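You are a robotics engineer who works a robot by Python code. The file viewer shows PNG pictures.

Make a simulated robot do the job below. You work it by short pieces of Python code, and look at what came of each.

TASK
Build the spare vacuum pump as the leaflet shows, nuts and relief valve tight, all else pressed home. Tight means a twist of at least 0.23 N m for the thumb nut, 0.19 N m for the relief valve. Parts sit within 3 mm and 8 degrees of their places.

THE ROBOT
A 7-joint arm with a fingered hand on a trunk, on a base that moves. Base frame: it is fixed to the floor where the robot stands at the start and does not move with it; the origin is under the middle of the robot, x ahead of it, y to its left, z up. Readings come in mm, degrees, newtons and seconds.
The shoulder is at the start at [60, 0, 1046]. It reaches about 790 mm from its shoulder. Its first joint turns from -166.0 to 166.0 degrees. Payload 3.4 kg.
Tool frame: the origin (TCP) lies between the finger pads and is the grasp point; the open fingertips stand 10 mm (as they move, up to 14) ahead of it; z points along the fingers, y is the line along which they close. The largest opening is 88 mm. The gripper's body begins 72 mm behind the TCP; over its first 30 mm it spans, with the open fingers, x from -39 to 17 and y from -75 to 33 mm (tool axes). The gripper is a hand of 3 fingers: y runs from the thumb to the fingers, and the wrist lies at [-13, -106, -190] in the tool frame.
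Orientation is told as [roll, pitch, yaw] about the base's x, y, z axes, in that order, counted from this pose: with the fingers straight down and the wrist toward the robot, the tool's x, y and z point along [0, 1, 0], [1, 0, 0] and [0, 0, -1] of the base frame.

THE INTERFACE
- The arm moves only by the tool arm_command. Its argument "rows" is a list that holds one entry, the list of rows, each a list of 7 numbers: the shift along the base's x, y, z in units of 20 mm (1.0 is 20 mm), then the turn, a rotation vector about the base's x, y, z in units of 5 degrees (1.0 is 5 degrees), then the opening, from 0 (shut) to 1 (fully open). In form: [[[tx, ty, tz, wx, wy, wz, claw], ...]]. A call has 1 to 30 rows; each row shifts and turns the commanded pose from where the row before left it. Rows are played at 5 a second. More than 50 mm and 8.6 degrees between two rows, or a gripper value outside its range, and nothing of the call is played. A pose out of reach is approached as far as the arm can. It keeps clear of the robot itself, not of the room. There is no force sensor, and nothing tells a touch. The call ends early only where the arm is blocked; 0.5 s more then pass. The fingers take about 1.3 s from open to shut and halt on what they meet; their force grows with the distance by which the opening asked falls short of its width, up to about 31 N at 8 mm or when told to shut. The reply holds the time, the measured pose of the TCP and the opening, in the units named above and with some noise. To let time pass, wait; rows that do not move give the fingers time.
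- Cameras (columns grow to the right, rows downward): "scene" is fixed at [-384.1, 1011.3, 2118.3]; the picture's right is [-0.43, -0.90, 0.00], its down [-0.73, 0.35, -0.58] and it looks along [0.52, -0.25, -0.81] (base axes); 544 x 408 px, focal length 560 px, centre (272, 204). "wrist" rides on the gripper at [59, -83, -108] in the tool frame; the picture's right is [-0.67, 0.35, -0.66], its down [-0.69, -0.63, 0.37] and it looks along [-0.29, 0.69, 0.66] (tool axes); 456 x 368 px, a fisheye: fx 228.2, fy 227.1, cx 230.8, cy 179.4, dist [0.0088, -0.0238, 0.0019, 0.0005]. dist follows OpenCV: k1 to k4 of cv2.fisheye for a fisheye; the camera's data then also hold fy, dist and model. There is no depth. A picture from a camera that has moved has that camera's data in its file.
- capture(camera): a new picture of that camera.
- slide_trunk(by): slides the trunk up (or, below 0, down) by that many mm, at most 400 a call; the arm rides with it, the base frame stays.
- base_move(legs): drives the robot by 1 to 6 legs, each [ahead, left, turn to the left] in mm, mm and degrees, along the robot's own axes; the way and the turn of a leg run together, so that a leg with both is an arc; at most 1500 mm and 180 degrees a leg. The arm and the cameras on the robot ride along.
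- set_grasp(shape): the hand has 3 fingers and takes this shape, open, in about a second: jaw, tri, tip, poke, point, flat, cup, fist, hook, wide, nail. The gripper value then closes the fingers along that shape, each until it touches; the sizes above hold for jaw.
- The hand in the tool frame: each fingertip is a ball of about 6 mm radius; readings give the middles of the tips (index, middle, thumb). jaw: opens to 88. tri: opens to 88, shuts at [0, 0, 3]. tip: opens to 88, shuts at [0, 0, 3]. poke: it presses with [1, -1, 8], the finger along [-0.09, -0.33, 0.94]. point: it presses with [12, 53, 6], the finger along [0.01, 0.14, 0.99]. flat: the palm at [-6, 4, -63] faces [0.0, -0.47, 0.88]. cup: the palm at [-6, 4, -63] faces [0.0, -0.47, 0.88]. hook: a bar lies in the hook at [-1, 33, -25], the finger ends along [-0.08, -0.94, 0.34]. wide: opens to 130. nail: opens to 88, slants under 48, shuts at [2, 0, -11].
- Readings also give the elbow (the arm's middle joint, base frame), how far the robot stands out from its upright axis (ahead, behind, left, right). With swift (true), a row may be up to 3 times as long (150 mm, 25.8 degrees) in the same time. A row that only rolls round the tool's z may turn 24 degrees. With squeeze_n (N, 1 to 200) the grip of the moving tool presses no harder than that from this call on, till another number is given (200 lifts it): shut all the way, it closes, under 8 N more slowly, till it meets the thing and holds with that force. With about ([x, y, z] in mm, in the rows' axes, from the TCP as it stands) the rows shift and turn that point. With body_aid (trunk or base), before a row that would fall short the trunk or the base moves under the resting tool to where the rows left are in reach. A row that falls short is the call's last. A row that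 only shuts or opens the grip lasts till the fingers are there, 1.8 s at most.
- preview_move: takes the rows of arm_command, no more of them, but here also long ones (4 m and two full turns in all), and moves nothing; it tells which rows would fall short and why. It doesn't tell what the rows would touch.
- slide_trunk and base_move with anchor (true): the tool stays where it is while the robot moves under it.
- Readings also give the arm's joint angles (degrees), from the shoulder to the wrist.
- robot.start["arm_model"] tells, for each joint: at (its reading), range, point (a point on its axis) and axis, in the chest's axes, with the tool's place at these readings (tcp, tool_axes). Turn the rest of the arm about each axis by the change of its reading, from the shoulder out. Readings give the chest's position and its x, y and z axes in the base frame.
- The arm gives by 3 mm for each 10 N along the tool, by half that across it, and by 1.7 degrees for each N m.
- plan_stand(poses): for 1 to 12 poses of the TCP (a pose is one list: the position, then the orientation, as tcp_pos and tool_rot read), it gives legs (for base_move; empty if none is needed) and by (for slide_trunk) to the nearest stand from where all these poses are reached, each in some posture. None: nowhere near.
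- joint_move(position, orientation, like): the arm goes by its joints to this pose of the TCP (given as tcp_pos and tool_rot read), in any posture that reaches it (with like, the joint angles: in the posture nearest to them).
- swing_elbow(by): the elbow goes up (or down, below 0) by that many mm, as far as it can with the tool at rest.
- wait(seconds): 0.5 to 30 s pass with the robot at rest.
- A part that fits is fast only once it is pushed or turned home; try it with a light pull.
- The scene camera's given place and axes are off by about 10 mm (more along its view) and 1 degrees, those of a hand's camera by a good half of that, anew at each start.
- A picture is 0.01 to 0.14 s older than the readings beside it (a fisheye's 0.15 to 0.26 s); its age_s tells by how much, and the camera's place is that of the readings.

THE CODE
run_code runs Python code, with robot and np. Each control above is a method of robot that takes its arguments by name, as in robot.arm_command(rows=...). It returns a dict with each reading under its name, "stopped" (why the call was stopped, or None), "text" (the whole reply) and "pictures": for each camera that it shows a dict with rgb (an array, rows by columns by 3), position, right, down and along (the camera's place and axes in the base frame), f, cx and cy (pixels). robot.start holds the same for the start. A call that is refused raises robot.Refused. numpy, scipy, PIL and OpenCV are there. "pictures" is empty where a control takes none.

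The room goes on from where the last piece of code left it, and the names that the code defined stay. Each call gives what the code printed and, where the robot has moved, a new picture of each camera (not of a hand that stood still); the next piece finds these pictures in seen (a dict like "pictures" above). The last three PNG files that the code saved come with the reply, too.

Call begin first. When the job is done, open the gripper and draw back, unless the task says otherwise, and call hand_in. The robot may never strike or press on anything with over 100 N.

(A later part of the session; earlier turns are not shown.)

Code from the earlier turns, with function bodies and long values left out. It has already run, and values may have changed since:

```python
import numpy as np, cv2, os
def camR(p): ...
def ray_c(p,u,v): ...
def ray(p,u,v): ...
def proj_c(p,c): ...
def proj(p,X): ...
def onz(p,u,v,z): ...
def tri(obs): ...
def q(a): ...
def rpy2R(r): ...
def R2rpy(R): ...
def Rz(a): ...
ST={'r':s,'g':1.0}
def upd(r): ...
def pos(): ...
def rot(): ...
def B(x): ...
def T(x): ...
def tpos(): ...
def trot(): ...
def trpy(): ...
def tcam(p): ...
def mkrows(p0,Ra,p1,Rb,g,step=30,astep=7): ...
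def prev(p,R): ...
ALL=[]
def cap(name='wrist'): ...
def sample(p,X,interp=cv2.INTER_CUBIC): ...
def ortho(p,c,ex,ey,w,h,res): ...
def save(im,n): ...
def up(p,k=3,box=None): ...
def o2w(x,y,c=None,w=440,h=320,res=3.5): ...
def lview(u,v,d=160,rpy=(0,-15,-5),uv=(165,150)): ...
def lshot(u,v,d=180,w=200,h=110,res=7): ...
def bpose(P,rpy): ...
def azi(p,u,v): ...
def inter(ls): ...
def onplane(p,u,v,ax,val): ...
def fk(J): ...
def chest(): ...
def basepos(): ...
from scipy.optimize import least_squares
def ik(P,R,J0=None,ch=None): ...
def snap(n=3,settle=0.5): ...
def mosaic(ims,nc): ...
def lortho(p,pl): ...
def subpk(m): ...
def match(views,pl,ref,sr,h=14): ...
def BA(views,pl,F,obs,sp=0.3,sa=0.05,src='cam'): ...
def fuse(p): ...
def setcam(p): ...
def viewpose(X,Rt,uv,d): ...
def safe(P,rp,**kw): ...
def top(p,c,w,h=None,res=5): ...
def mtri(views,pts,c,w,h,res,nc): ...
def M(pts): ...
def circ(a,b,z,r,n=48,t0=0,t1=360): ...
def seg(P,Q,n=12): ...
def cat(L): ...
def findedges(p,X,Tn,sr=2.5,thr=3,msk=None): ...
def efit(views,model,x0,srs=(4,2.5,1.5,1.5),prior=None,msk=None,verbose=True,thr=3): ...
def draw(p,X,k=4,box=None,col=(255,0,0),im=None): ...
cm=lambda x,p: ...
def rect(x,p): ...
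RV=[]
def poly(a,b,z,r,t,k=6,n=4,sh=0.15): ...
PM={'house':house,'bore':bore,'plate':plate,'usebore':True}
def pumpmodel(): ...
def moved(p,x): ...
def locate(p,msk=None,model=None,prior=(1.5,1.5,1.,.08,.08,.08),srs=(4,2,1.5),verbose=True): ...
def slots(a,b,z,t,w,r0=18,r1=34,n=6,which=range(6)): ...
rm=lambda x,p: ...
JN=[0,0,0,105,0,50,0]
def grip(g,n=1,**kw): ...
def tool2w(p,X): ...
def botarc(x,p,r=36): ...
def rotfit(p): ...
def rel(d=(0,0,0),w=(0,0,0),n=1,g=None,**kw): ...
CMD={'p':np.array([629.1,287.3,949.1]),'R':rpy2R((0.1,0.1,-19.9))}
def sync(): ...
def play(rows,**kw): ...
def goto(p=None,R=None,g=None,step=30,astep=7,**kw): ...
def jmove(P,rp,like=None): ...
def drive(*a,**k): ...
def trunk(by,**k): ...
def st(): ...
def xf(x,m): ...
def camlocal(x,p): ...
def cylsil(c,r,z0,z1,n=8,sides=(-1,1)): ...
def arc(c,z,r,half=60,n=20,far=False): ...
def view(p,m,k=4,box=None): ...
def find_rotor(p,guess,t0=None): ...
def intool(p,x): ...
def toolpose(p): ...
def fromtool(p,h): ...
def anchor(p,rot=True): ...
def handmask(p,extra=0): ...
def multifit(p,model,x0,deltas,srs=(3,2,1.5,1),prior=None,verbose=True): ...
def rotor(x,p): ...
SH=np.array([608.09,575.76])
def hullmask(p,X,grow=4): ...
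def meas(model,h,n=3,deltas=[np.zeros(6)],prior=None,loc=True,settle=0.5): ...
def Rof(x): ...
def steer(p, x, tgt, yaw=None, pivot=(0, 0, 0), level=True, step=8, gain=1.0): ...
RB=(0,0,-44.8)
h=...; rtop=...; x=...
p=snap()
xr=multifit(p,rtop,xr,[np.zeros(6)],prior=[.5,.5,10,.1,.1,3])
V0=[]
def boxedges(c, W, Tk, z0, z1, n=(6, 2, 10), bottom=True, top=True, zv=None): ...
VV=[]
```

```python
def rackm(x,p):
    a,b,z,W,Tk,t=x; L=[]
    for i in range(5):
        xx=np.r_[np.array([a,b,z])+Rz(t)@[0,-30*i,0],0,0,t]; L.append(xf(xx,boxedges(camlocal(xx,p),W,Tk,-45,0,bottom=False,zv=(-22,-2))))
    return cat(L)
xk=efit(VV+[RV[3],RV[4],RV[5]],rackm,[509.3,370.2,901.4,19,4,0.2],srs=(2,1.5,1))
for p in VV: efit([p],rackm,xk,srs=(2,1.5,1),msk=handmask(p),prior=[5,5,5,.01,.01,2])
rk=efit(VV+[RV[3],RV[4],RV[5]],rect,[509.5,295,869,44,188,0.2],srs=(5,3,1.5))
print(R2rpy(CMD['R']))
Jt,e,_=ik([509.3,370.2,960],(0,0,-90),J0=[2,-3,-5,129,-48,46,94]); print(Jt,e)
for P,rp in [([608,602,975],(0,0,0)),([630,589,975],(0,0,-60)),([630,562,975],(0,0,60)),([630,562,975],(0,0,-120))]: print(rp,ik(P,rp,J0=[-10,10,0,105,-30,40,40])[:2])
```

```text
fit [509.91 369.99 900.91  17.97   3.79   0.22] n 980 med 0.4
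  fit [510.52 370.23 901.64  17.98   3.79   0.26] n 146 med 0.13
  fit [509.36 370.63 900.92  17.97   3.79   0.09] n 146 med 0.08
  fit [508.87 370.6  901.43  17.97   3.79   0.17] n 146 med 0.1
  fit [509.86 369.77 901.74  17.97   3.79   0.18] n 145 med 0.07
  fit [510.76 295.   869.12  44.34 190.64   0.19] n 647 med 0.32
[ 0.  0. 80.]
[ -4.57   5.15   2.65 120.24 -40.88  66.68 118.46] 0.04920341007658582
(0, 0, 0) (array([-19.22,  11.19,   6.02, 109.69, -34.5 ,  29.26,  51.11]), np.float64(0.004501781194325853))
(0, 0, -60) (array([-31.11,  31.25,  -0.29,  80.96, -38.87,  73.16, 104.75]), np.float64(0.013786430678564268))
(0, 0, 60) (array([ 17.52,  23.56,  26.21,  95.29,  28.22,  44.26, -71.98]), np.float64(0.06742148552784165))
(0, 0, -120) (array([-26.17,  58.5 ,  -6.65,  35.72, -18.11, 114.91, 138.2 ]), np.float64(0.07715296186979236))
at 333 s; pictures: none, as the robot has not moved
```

```python
VW,VT,VL=17.97,3.8,45.0
def vane(x,p): return xf(x,boxedges(camlocal(x,p),VW,VT,-VL,0,n=(8,2,16)))
def vane_in_rack(x,p): return xf(x,boxedges(camlocal(x,p),VW,VT,-VL,0,n=(8,2,10),bottom=False,zv=(-28,-2)))
goto([540,370,1040],(0,0,40)); jmove([520,370,1040],(0,0,0),ik([520,370,1040],(0,0,0),J0=JN)[0]); goto([510,370,1000],(0,0,-90),g=0.16); st()
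def vane_approach(i,yaw=-90):
    V=np.array([509.9,370.2,901.2])+Rz(0.2)@[0,-30*i,0]
    goto(V+[0,0,22],(0,0,yaw),g=0.16,step=15); p=snap(2)
    x=multifit(p,vane_in_rack,[*V,0,0,0.2],[np.array([0,d,0,0,0,0]) for d in(-1,1)],prior=[5,5,.5,1,1,1]); anchor(p)
    tips=p['tips']; mid=(tips[:2].mean(0)+tips[2])/2; Rt=rpy2R((0,0,yaw+0.2)); P=x[:3]+[0,0,-7]-Rt@mid
    goto(P+[0,0,14],Rt,step=8); p=snap(2); x2=multifit(p,vane_in_rack,x,[np.zeros(6)],prior=[5,5,.5,1,1,1]); print(intool(p,x2)[0],mid)
    anchor(p); P=x2[:3]+[0,0,-7]-Rt@mid; goto(P,Rt,step=5); return x2
x=vane_approach(0); p=snap(2); st(); x=multifit(p,vane_in_rack,x,[np.zeros(6)],prior=[5,5,.5,1,1,1]); print(intool(p,x)[0])
save(view(p,vane_in_rack(x,p),6,[150,150,300,300]),'a.png')
```

```text
t 340.1 pos [510.44 369.54 998.9 ] err [ 0.44 -0.46 -1.1 ] rpy [  0.1  -0.4 -89.8] w 15.2 tri J [35.4, 2.1, 42.7, 116.4, -40.5, 72.8, 113.8] tips [[6.7, 13.4, 2.2], [-7.8, 12.9, 3.2], [0.2, -13.0, 1.3]]
  mfit [510.05 370.77 901.28   0.02  -0.05  -0.18] 291
  mfit [509.64 370.72 901.28   0.26   0.06  -2.83] 209
[-0.44  0.92  9.58] [-0.17  0.08  2.  ]
t 345.6 pos [508.63 370.97 895.  ] err [-1.19  0.18 -1.28] rpy [  0.1   0.4 -89.9] w 13.7 tri J [34.0, 18.1, 43.4, 123.6, -55.6, 65.0, 134.0] tips [[6.7, 13.4, 2.2], [-6.4, 12.9, 3.8], [0.2, -13.0, 1.3]]
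  mfit [506.95 370.06 901.3    0.12  -0.17  -2.83] 92
[-2.85  0.41 -5.18]
at 346 s; pictures: scene, wrist, a.png
```

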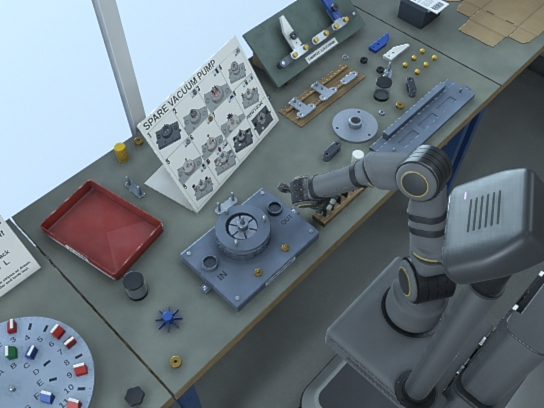

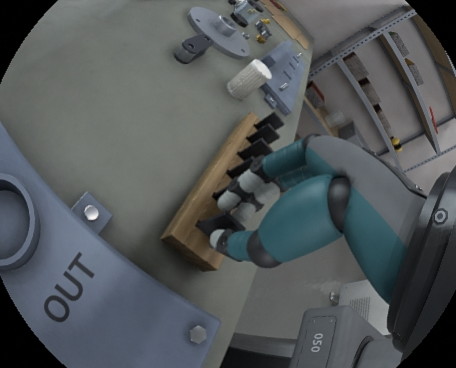

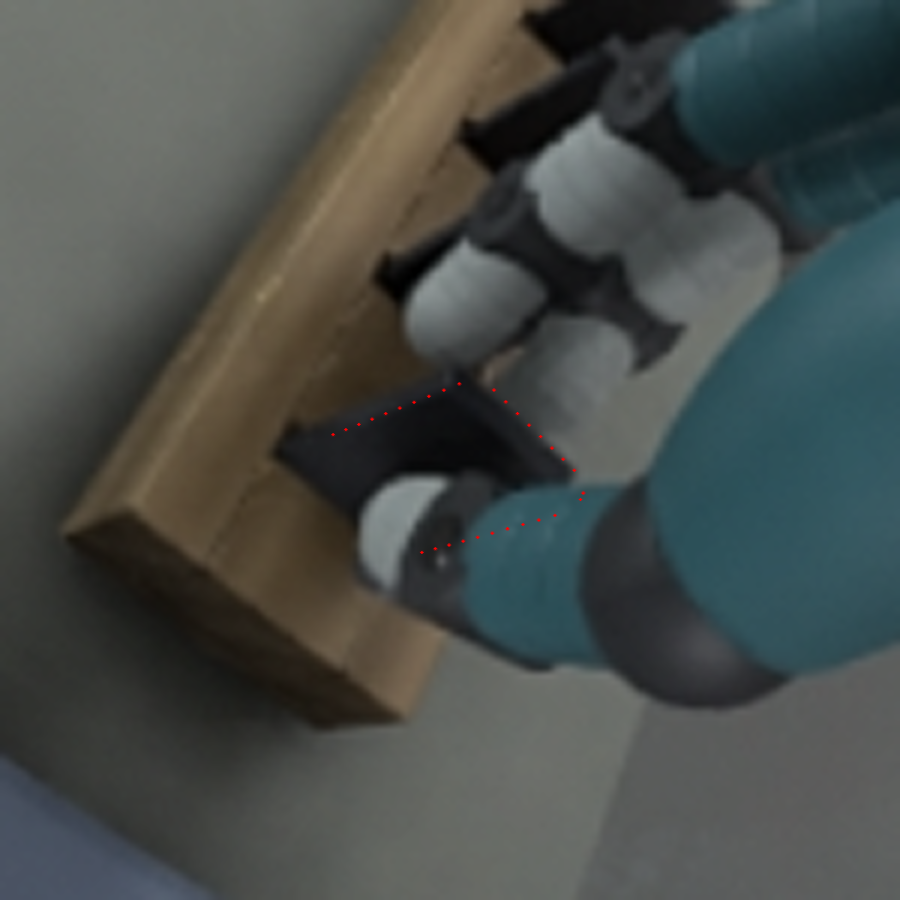

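```python
grip(0.0,3,squeeze_n=8); st(); pg=snap(1)
goto(CMD['p']+[0,0,24],step=4); goto(CMD['p']+[0,0,30],step=10); st()
p=snap(); x0=np.r_[np.array([509.9,370.5,901.2])+p['fp']-pg['fp'],0,0,0.2]
save(view(p,vane(x0,p),8,[160,170,280,280]),'a.png')
```

```text
t 347.2 pos [508.68 370.84 895.  ] err [-1.13  0.05 -1.28] rpy [  0.1   0.4 -89.9] w 0.0 tri J [34.0, 18.1, 43.4, 123.6, -55.7, 64.9, 134.0] tips [[9.5, 5.0, 3.0], [-8.3, 4.3, 3.1], [0.3, -8.2, 1.2]]
t 350.8 pos [509.87 369.44 948.4 ] err [ 0.05 -1.36 -1.88] rpy [  0.2   0.4 -89.9] w 0.0 tri J [36.5, 8.7, 45.0, 121.0, -46.6, 67.9, 123.0] tips [[9.5, 5.0, 3.0], [-8.1, 4.4, 3.0], [0.3, -8.2, 1.2]]
at 351 s; pictures: scene, wrist, a.png
```

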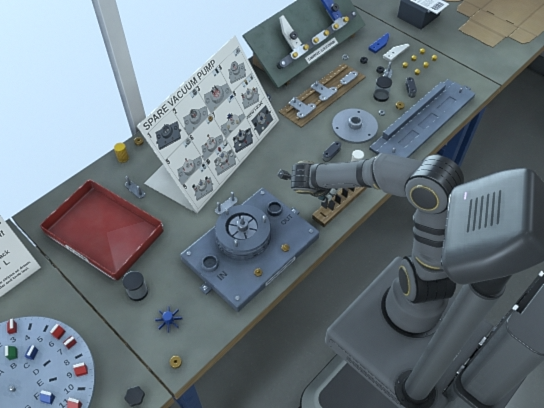

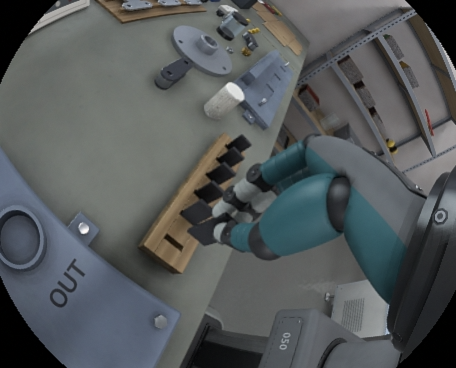

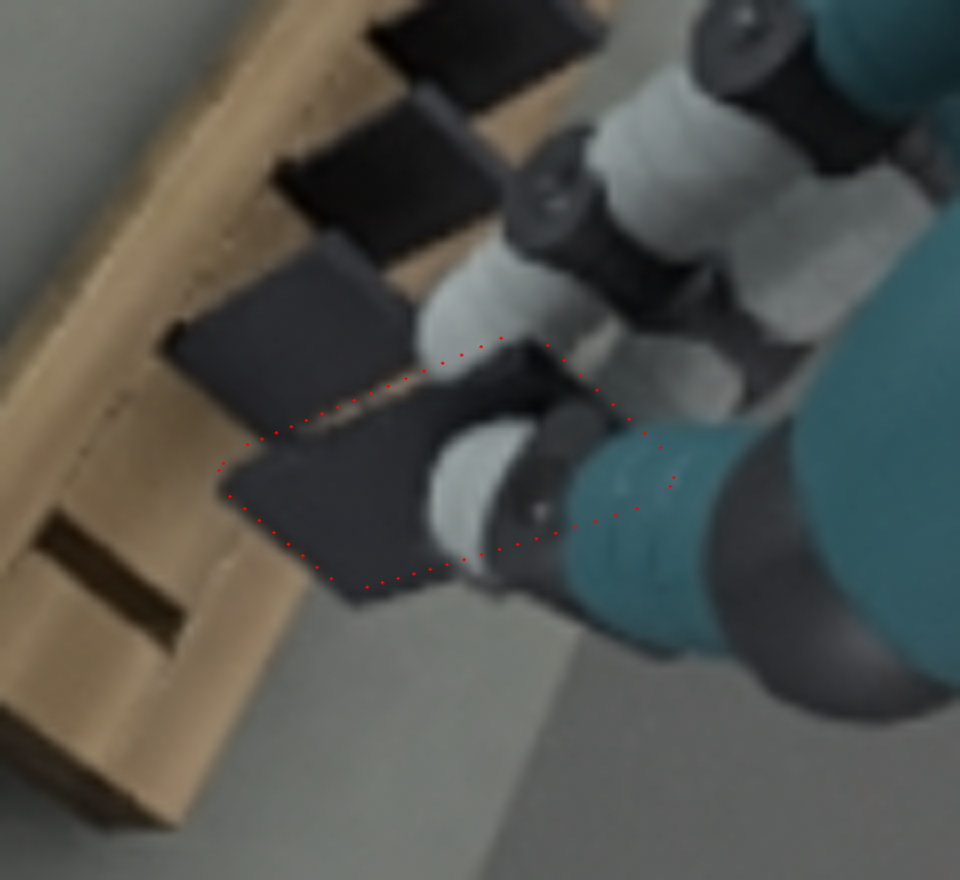

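```python
hv0=intool(p,x0); print(hv0[0])
goto([600,350,985],(0,0,-40),step=20)
p=snap(6)
def vmask(p):
    g=cv2.GaussianBlur(p['rgb'].astype(np.float32),(0,0),0.7); m=np.full((368,456),255,np.uint8)
    t=p['tips']
    for dz,r in[(0,10.5),(-6,12),(-12,14),(-20,16)]:
        uv=proj(p,tool2w(p,t[2]+[0,dz*0.4,dz])); cv2.circle(m,(int(round(uv[0])),int(round(uv[1]))),int(r),0,-1)
    return m
def vaneL(x,p): return xf(x[:6],boxedges(camlocal(x,p),x[7],VT,-x[6],0,n=(8,2,24)))
x0=fromtool(p,hv0)
for d in [(0,0),(1,0),(-1,0),(0,1),(0,-1)]:
    x=efit([p],vaneL,np.r_[x0+[d[0],d[1],0,0,0,0],45,VW],srs=(3,2,1.5,1),msk=vmask(p),prior=[3,3,.3,3,3,5,2,.01])
print(x0, intool(p,x)[0])
im=view(p,vaneL(x,p),10,[170,185,270,270]); im=np.clip(im.astype(float)*1.7,0,255).astype(np.uint8); save(im,'a.png')
```

```text
[ 0.03 -0.16 -5.08]
  fit [599.97 351.02 989.11   1.2    1.72  47.72  43.2   17.97] n 56 med 0.11
  fit [599.97 351.02 989.11   1.21   1.72  47.73  43.18  17.97] n 56 med 0.12
  fit [599.96 351.03 989.12   1.18   1.71  47.7   43.22  17.97] n 56 med 0.11
  fit [599.96 351.04 989.13   1.16   1.71  47.72  43.22  17.97] n 56 med 0.11
  fit [599.97 351.01 989.1    1.23   1.73  47.73  43.18  17.97] n 56 med 0.11
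[600.57 350.98 988.96  -0.4   -0.21  50.15] [-0.34 -0.64 -5.22]
at 355 s; pictures: scene, wrist, a.png
```

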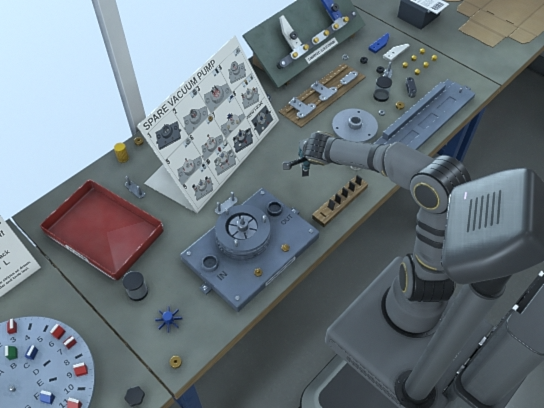

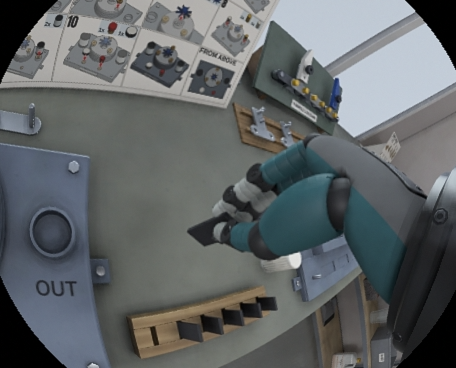

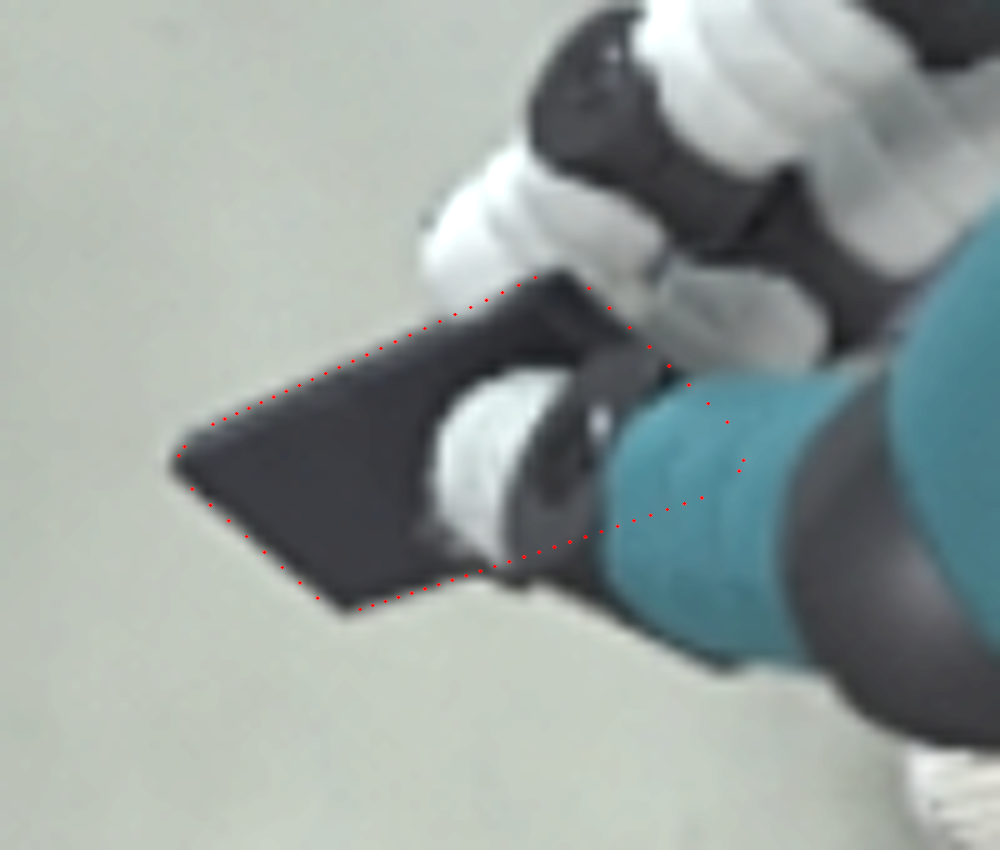

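```python
VL=44.0
def vane(x,p): return xf(x,boxedges(camlocal(x,p),VW,VT,-VL,0,n=(8,2,24)))
RC=np.array([607.95,575.73,929.2]); RY=30.2
def pumpmodel():
    L=[circ(*PM['house'],72),rect(PM['plate'],0)]
    if PM['usebore']: L+= [circ(*PM['bore'],60),slots(*RC,RY,4.58,which=PM.get('slots',range(6)))]
    return cat(L)
def vfit(p,h,prior=(3,3,.3,3,3,5),srs=(3,2,1.5,1)):
    x0=fromtool(p,h); x=efit([p],vane,x0,srs=srs,msk=vmask(p),prior=prior,verbose=False); return x
def vmeas(h,n=4,prior=(1,1,.2,1,1,2),srs=(2,1.5,1)):
    p=snap(n); locate(p,hullmask(p,vane(fromtool(p,h),p)[0]),verbose=False); x=vfit(p,h,prior,srs); h2=intool(p,x)
    print('  v',x,'bottom',x[:3]+Rof(x)@[0,0,-VL],'intool',h2[0],h2[0]+h2[1]@[0,0,-VL]); return p,x,h2
x=vfit(p,hv0); hv=intool(p,x); print(x,hv[0])
def slotpos(t,z,r=26.6): return np.r_[RC[:2]+(Rz(t+0.2)@[r,0,0])[:2],z]
goto([600,400,1030],step=20); goto(slotpos(90,1030),(0,0,2),step=25); goto(slotpos(90,985),step=12)
VB=(0,0,-VL)
p,x,h=vmeas(hv); steer(p,x,slotpos(90,934),90.2,VB,step=4); p,x,h=vmeas(hv); steer(p,x,slotpos(90,931),90.2,VB,step=3); p,x,h=vmeas(hv); print(slotpos(90,931)); st()
def bright(im,g=1.7): return np.clip(im.astype(float)*g,0,255).astype(np.uint8)
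save(bright(view(p,cat([vane(x,p),slots(*RC,RY,4.58)]),9,[160,175,270,280])),'a.png')
```

```text
[599.94 351.05 989.13   0.45   1.47  47.24] [-0.33 -0.69 -5.25]
  v [605.95 601.66 988.95  -1.58   2.85  89.13] bottom [603.77 600.45 945.02] intool [-0.2  -0.75 -5.27] [-1.59 -2.92 38.66]
  steer [  2.16   0.83 -10.9 ] [ 1.61 -2.83  1.07]
  v [609.42 600.95 978.46   2.04   2.76  94.63] bottom [607.3  602.52 934.54] intool [-0.94 -0.26 -5.27] [-0.6  -4.21 38.55]
  steer [-1.24  1.14 -3.47] [-2.15 -2.68 -4.43]
  v [607.31 602.25 974.8   -0.42  -1.79  87.69] bottom [608.68 601.92 930.83] intool [-0.44 -0.99 -5.26] [-0.38 -3.59 38.66]
[607.86 602.33 931.  ]
t 363.9 pos [609.16 603.59 968.5 ] err [ 0.39 -0.7  -2.13] rpy [-0.5 -5.3 -1.1] w 0.0 tri J [17.6, 14.3, 47.8, 114.3, -64.6, 32.1, 76.9] tips [[6.9, 3.5, 4.2], [-7.6, 5.0, 4.4], [-0.4, -8.0, 3.4]]
at 364 s; pictures: scene, wrist, a.png
```

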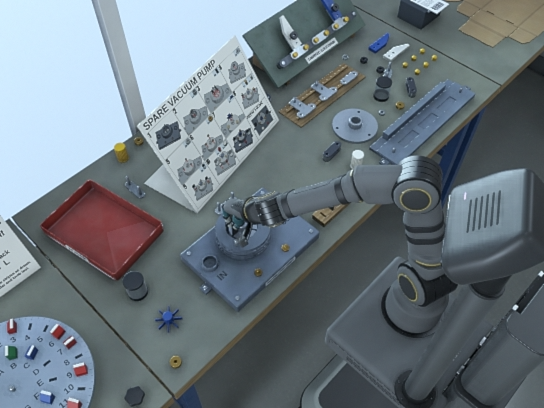

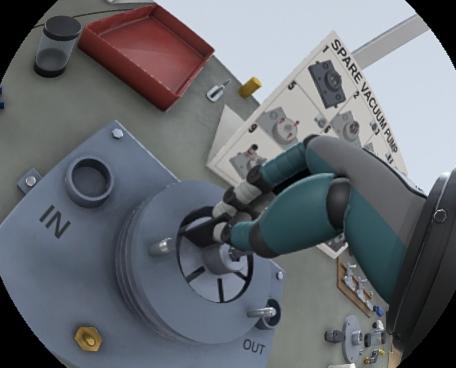

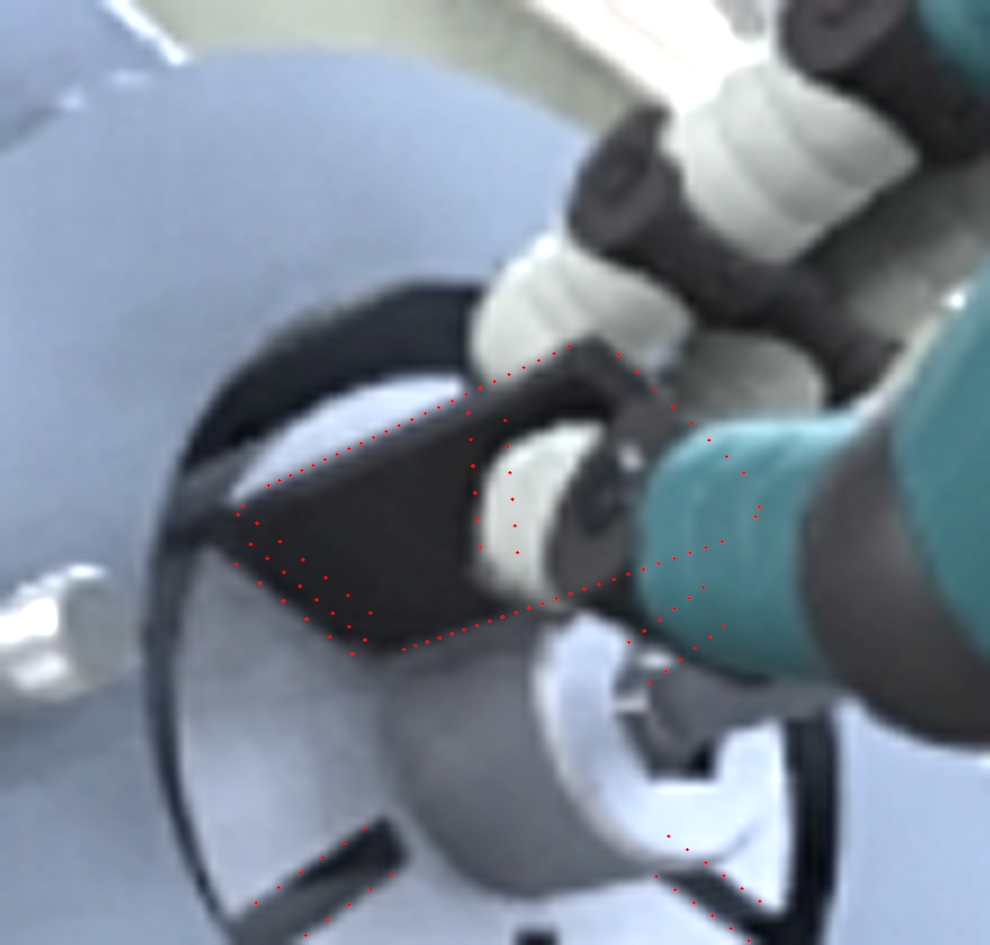

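```python
goto(CMD['p']+[0,0,60],step=15); goto([600,400,1030],(0,0,0),step=30)
def vhand(h0,n=6):
    p=snap(n); x=vfit(p,h0); h=intool(p,x); print('  vane in tool',h[0],h[0]+h[1]@[0,0,-VL],x[3:]-[0,0,R2rpy(p['fR'])[2]]); return p,x,h
p,x,hv1=vhand(hv0); p,x,hv2=vhand(hv0)
save(bright(view(p,vane(x,p),10,[170,185,270,270])),'a.png')
```

```text
vane in tool [-0.46 -0.96 -5.15] [-0.04 -4.   38.74] [ 0.59  4.18 89.15]
  vane in tool [-0.43 -0.32 -5.26] [-0.18 -4.22 38.56] [ 0.38  5.3  83.1 ]
at 368 s; pictures: scene, wrist, a.png
```

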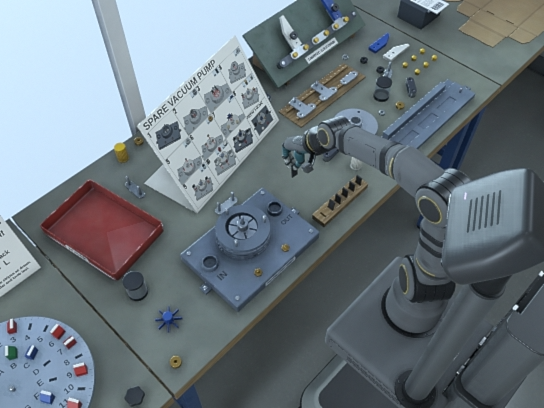

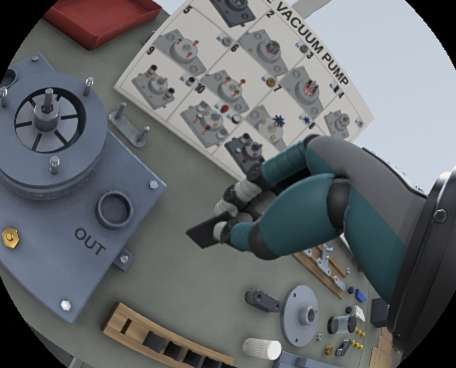

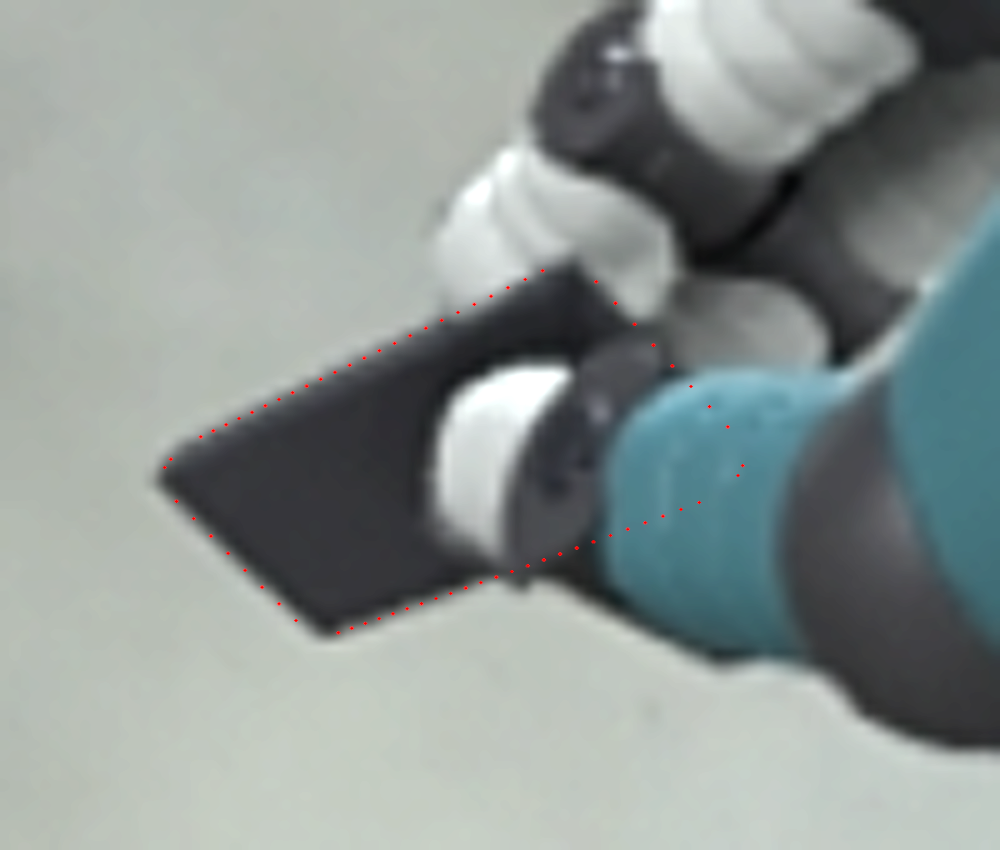

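```python
L=ALL[-7:]
save(bright(mosaic([up(p,6,[175,185,275,265]) for p in L+[L[-1]]],4),1.5),'a.png')
for p in L: print(p['id'],p['tips'].tolist())
```

```text
89 [[9.5, 5.0, 3.0], [-8.1, 4.4, 3.0], [0.3, -8.2, 1.2]]
90 [[9.5, 5.0, 3.0], [-8.1, 4.4, 3.0], [0.3, -8.2, 1.2]]
91 [[6.9, 3.5, 4.2], [-7.6, 5.0, 4.4], [-1.5, -6.5, 1.8]]
92 [[6.9, 3.5, 4.2], [-7.6, 5.0, 4.4], [-1.5, -6.5, 1.8]]
93 [[6.9, 3.5, 4.2], [-7.6, 5.0, 4.4], [-0.4, -8.0, 3.4]]
94 [[7.5, 4.8, 4.5], [-8.1, 3.3, 4.8], [0.2, -7.2, 1.9]]
95 [[8.2, 5.0, 3.3], [-8.1, 3.3, 4.8], [0.2, -7.2, 1.9]]
at 368 s; pictures: none, as the robot has not moved
```

View /workdir/runs/start0/a.png

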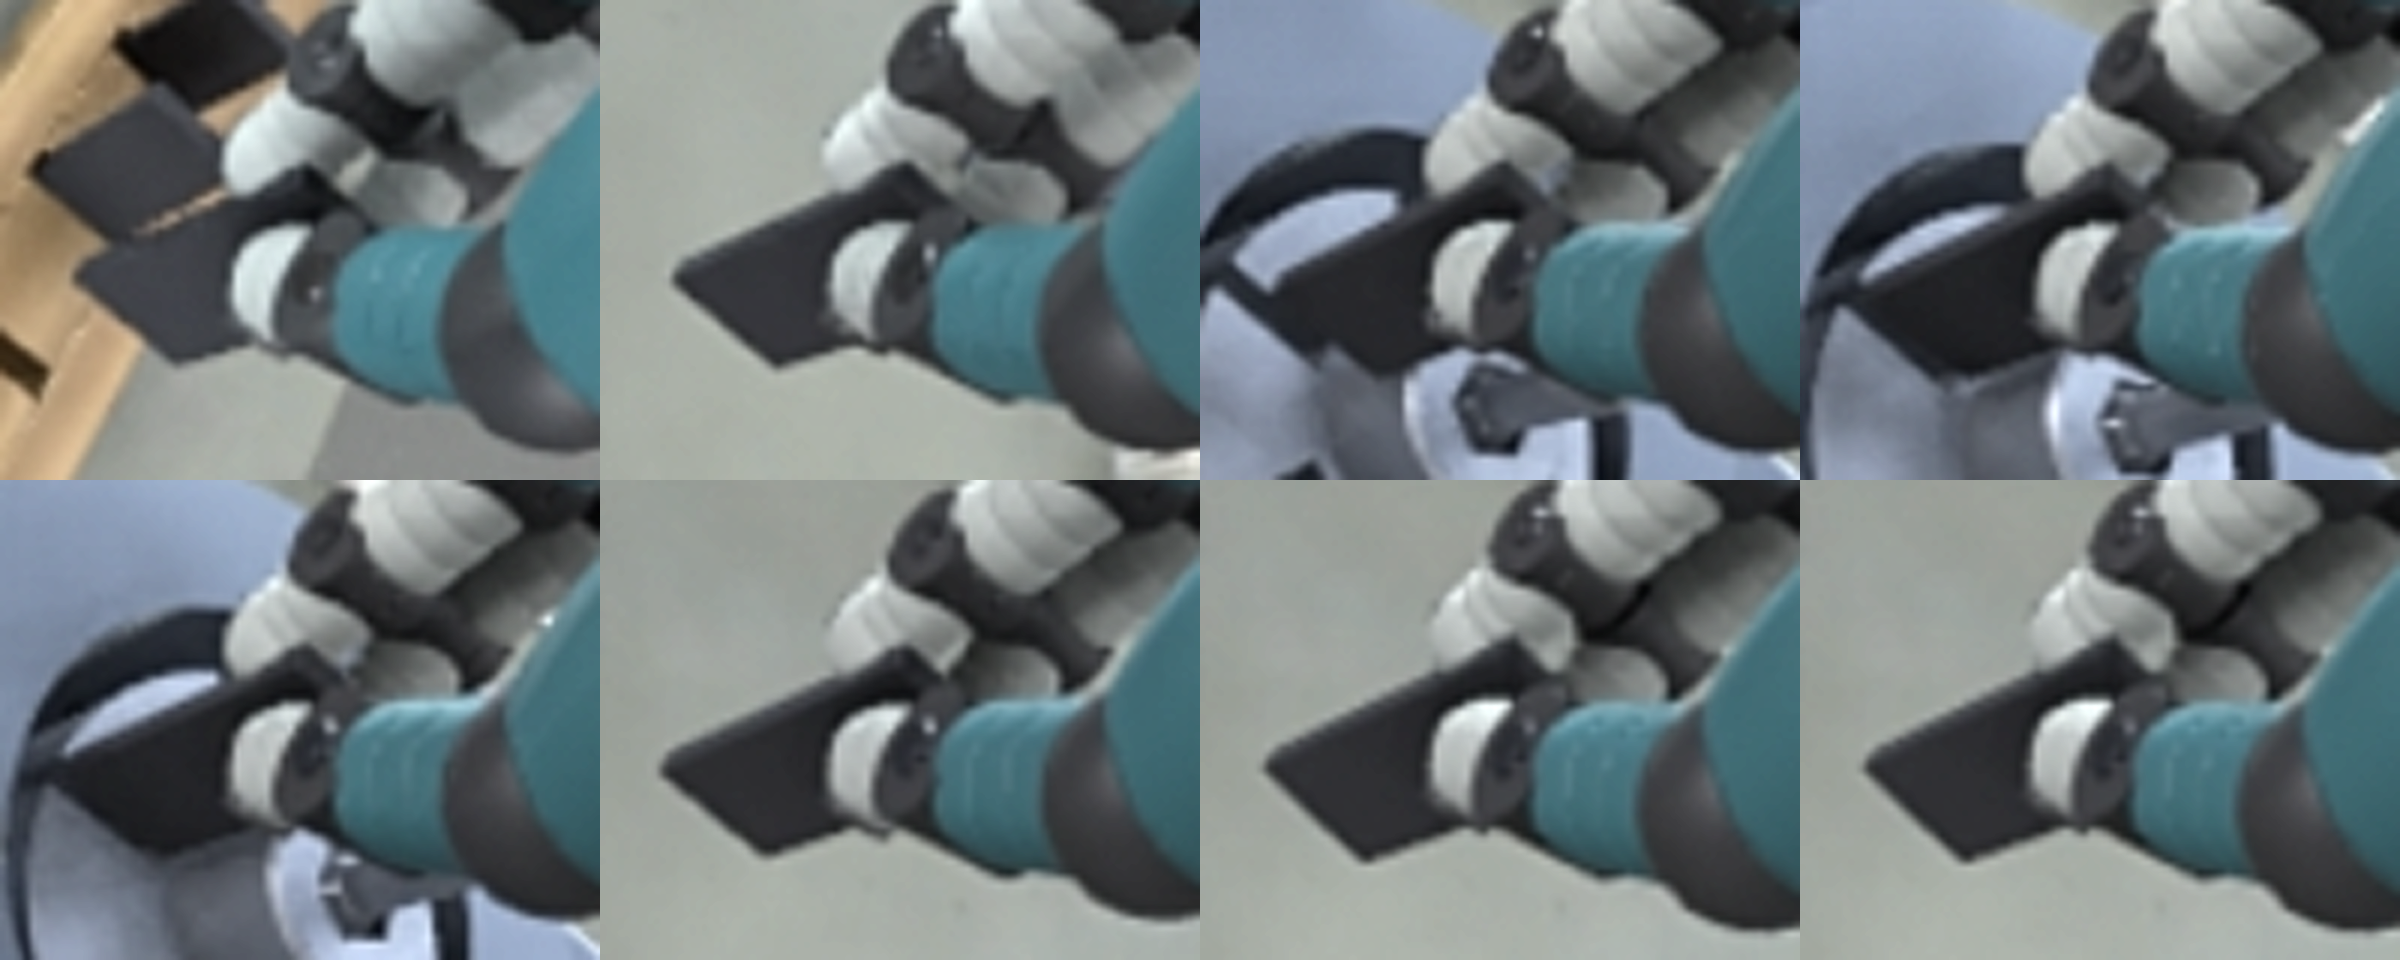

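```python
goto([660,330,905],(0,0,-15),step=25)
h=hv2; L=[]
def track(h,n,dt=1.0):
    for i in range(n):
        p=snap(2,dt); x=vfit(p,(np.r_[h[0][:2],-5.2],h[1])); h=intool(p,x); L.append(p)
        print(ST['r']['time'],h[0],h[0]+h[1]@[0,0,-VL],x[3:]-[0,0,R2rpy(p['fR'])[2]],p['tips'].tolist())
    return h
h=track(h,6)
save(bright(mosaic([up(p,6,[175,185,275,265]) for p in L],3),1.5),'a.png')
```

```text
371.2 [ 0.72 -2.4  -8.31] [ 0.06 -6.19 35.52] [ 0.69  5.08 85.28] [[7.1, 5.2, 3.7], [-7.4, 4.2, 4.1], [0.2, -7.2, 1.9]]
372.2 [ 0.42 -2.26 -8.22] [-0.17 -6.12 35.6 ] [ 0.8   5.14 85.82] [[7.1, 5.2, 3.7], [-7.4, 4.2, 4.1], [-1.2, -7.9, 1.5]]
373.2 [ 0.3  -2.07 -7.98] [-0.28 -6.   35.84] [ 0.84  5.22 85.85] [[7.1, 5.2, 3.7], [-7.4, 4.2, 4.1], [-1.2, -7.9, 1.5]]
374.2 [ 0.42 -2.23 -8.24] [-0.16 -6.13 35.58] [ 0.83  5.18 85.99] [[7.1, 5.2, 3.7], [-7.4, 4.2, 4.1], [-1.2, -7.9, 1.5]]
375.2 [ 0.34 -2.11 -8.04] [-0.26 -6.02 35.79] [ 0.81  5.21 85.81] [[7.1, 5.2, 3.7], [-7.4, 4.2, 4.1], [-1.2, -7.9, 1.5]]
376.2 [ 0.28 -2.03 -7.93] [-0.29 -5.96 35.89] [ 0.85  5.23 85.75] [[7.1, 5.2, 3.7], [-7.4, 4.2, 4.1], [-1.2, -7.9, 1.5]]
at 376 s; pictures: scene, wrist, a.png
```

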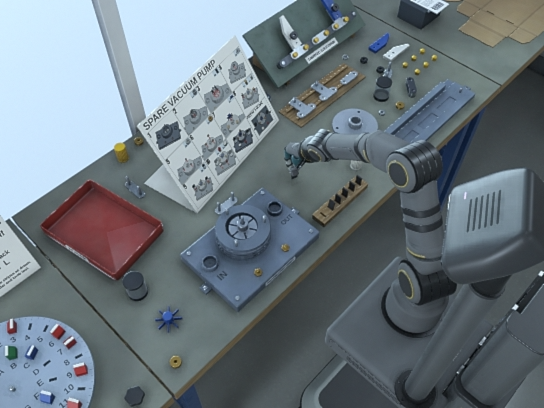

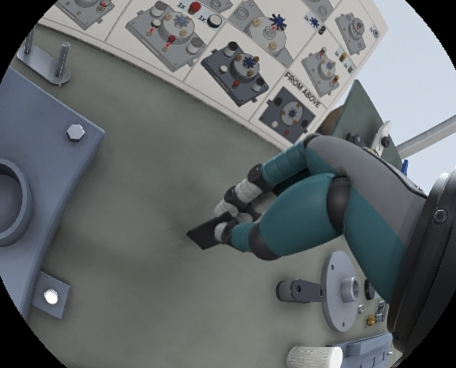

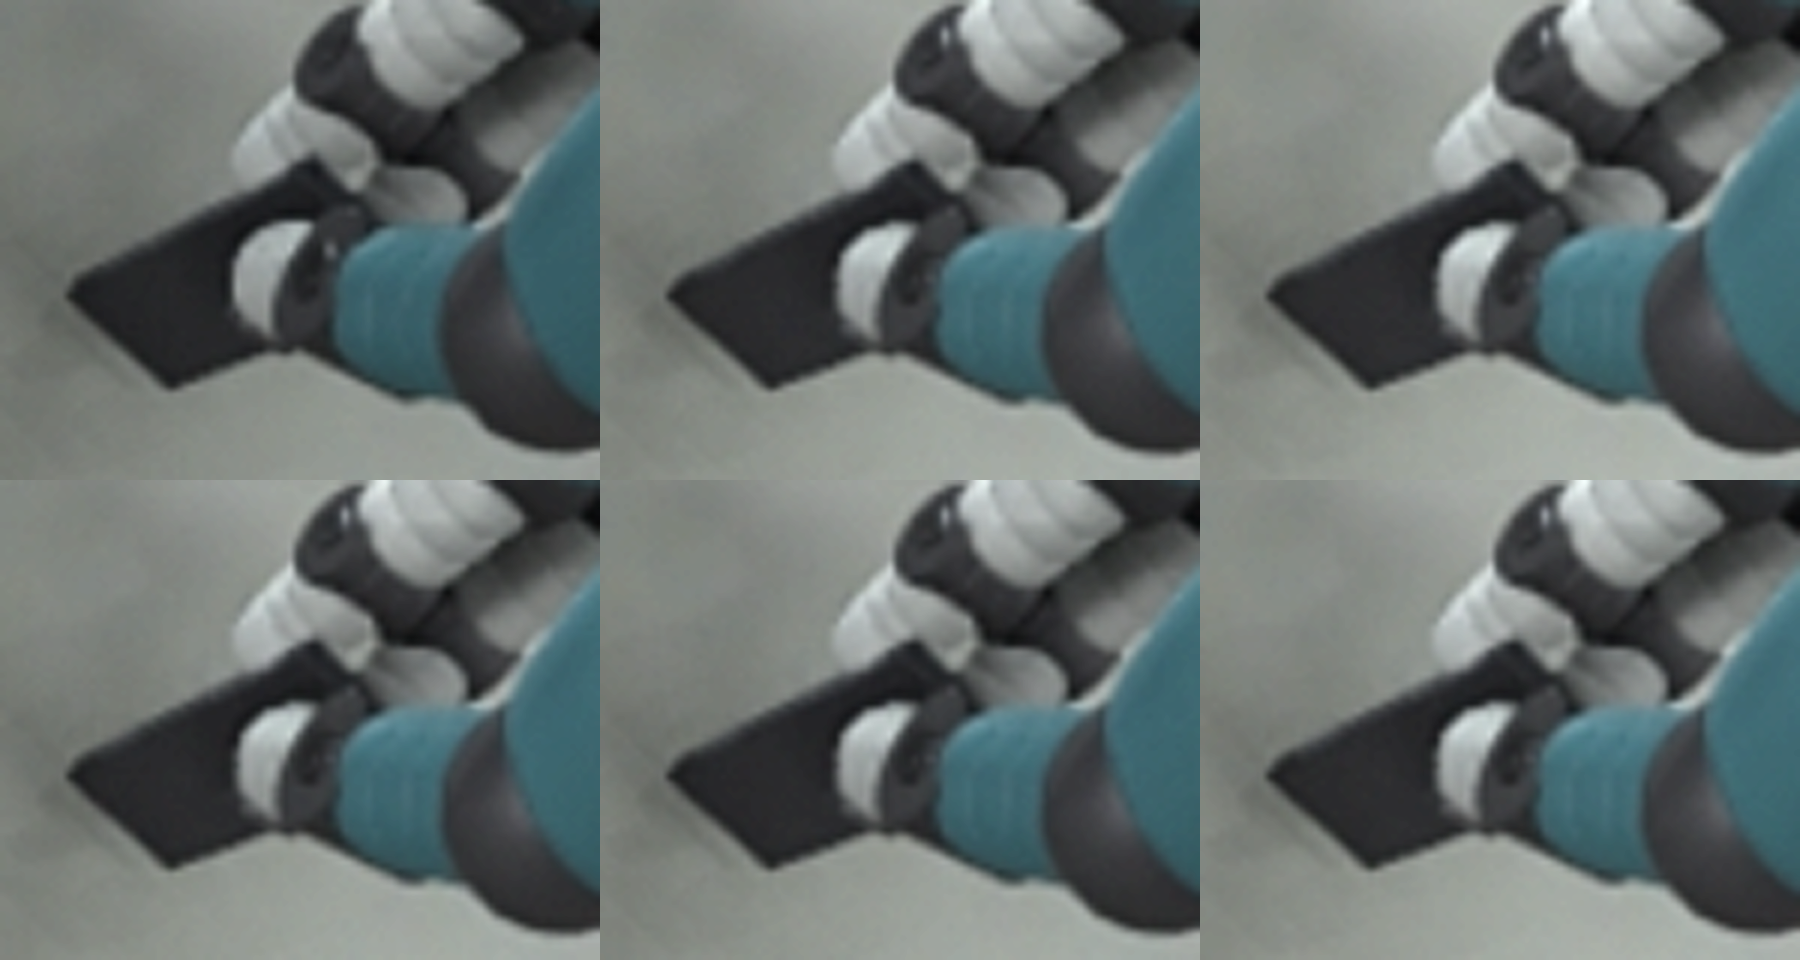

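```python
def rob(r,c): return np.sign(r)*c*np.sqrt(np.log1p((r/c)**2))
def efit(views,model,x0,srs=(4,2.5,1.5,1.5),prior=None,msk=None,verbose=True,thr=3,xp=None):
    x=np.array(x0,float); x00=x.copy() if xp is None else np.array(xp,float)
    for sr in srs:
        E=[findedges(p,*model(x,p),sr,thr,msk(p) if callable(msk) else msk) for p in views]; c=max(0.3,sr/5)
        def f(x):
            r=[rob((((proj(p,model(x,p)[0])-e[0])*e[1]).sum(1)*np.sqrt(np.minimum(e[3],20)/20))[e[2]],c) for p,e in zip(views,E)]
            if prior is not None: r.append(0.3*(x-x00)/np.array(prior))
            return np.concatenate(r)
        r=least_squares(f,x); x=r.x
    if verbose: print('  fit',x,'n',len(r.fun),'med',round(float(np.median(np.abs(r.fun))),2))
    return x
def locate(p,msk=None,model=None,prior=(1.5,1.5,1.,.12,.12,.12),srs=(4,2,1.5),verbose=True):
    setcam(p); X,Tn=pumpmodel() if model is None else model; x=np.zeros(6); msk=handmask(p) if msk is None else msk
    if 'fl' not in p: p['fl']=p['rgb'].astype(np.float32)
    for sr in srs:
        e=findedges(moved(p,x),X,Tn,sr,3,msk)
        f=lambda x: np.r_[rob((((proj(moved(p,x),X)-e[0])*e[1]).sum(1)*np.sqrt(np.minimum(e[3],20)/20))[e[2]],max(0.3,sr/5)),0.5*x/np.array(prior)]
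        r=least_squares(f,x); x=r.x
    p.update(moved(p,x)); p['off']=x
    if verbose: print('  loc',x,'n',int(e[2].sum()),'med',round(float(np.median(np.abs(r.fun))),2))
    return x
def vfit(p,h,prior=(3,3,.1,3,3,5),srs=(3,2,1.5,1)):
    return efit([p],vane,fromtool(p,h),srs=srs,msk=vmask(p),prior=prior,verbose=False)
hh=(np.array([-0.4,-0.5,-5.2]),h[1]); p,x,hv=vhand(hh)
def vloc(h,n=2):
    p=snap(n); x=fromtool(p,h); locate(p,hullmask(p,vane(x,p)[0]),verbose=False); x=fromtool(p,h); print('  v bottom',x[:3]+Rof(x)@VB,x[3:]); return p,x
goto([640,380,1030],step=25); p,x,hv=vhand(hh,4); goto(slotpos(90,1030),(0,-5,4),step=25); goto(slotpos(90,990),step=12)
p,x=vloc(hv); steer(p,x,slotpos(90,937),90.2,VB,step=4); p,x=vloc(hv); steer(p,x,slotpos(90,931),90.2,VB,step=3); p,x=vloc(hv,4); print(slotpos(90,931)); st()
save(bright(view(p,cat([vane(x,p),slots(*RC,RY,4.58)]),9,[160,175,270,280])),'a.png')
```

```text
vane in tool [-1.07  0.07 -5.23] [-1.36 -4.65 38.52] [ 1.46  6.13 83.52]
  vane in tool [-1.62 -0.16 -5.22] [-0.87 -4.86 38.53] [ 2.72  5.74 87.69]
  v bottom [604.75 601.25 949.83] [ 1.29  1.52 92.04]
  steer [  2.12   1.93 -12.83] [-1.31 -1.5  -1.84]
  v bottom [608.41 601.17 936.14] [-0.31  0.16 89.91]
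  steer [-0.67  0.96 -5.13] [ 0.31 -0.16  0.29]
  v bottom [608.06 601.99 931.76] [ 0.06 -0.29 90.53]
[607.86 602.33 931.  ]
t 386.1 pos [607.99 603.6  969.6 ] err [-1.32 -1.62 -2.45] rpy [-1.  -6.5  2.9] w 0.1 tri J [-0.2, 10.2, 27.1, 115.7, -58.1, 24.6, 70.2] tips [[7.7, 4.6, 4.6], [-6.8, 4.3, 2.9], [-0.5, -7.3, 2.3]]
at 386 s; pictures: scene, wrist, a.png
```

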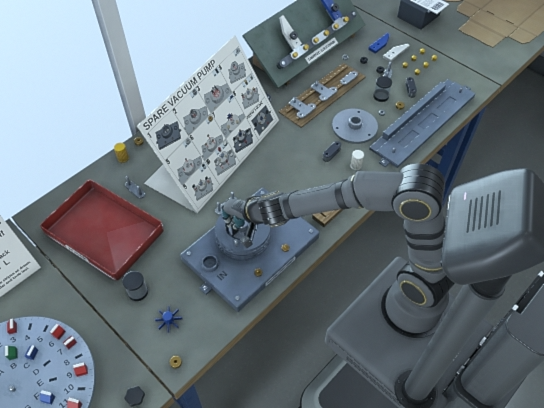

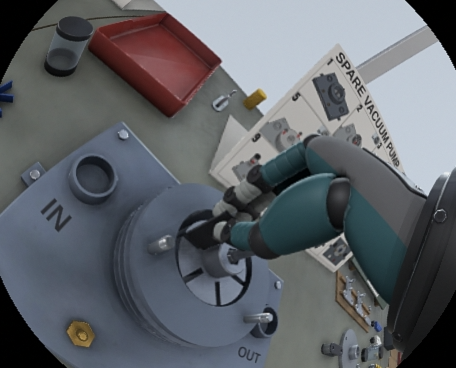

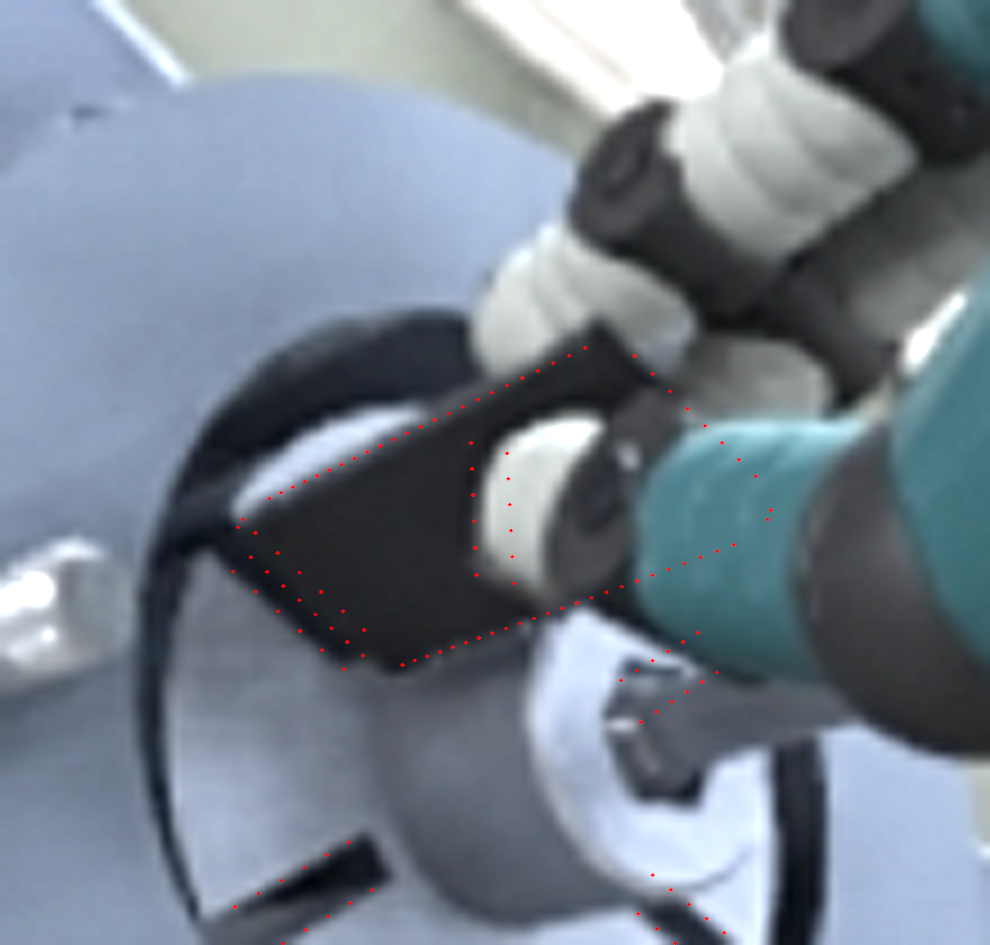

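```python
rel((0,0.6,-2.5),n=2); p1=snap(2); rel((0,0,-4.5),n=3); p,x=vloc(hv,3); st()
save(bright(np.hstack([up(p1,8,[160,175,270,280]),view(p,cat([vane(x,p),slots(*RC,RY,4.58)]),8,[160,175,270,280])])),'a.png')
```

```text
v bottom [607.75 601.96 924.73] [ 0.01 -0.26 90.5 ]
t 388.8 pos [608.5  603.84 962.7 ] err [-0.8  -1.98 -2.35] rpy [-1.1 -6.5  2.9] w 0.1 tri J [-1.0, 10.9, 26.3, 116.3, -60.9, 24.1, 73.0] tips [[7.7, 4.6, 4.6], [-6.8, 4.3, 2.9], [-0.5, -7.3, 2.3]]
at 389 s; pictures: scene, wrist, a.png
```

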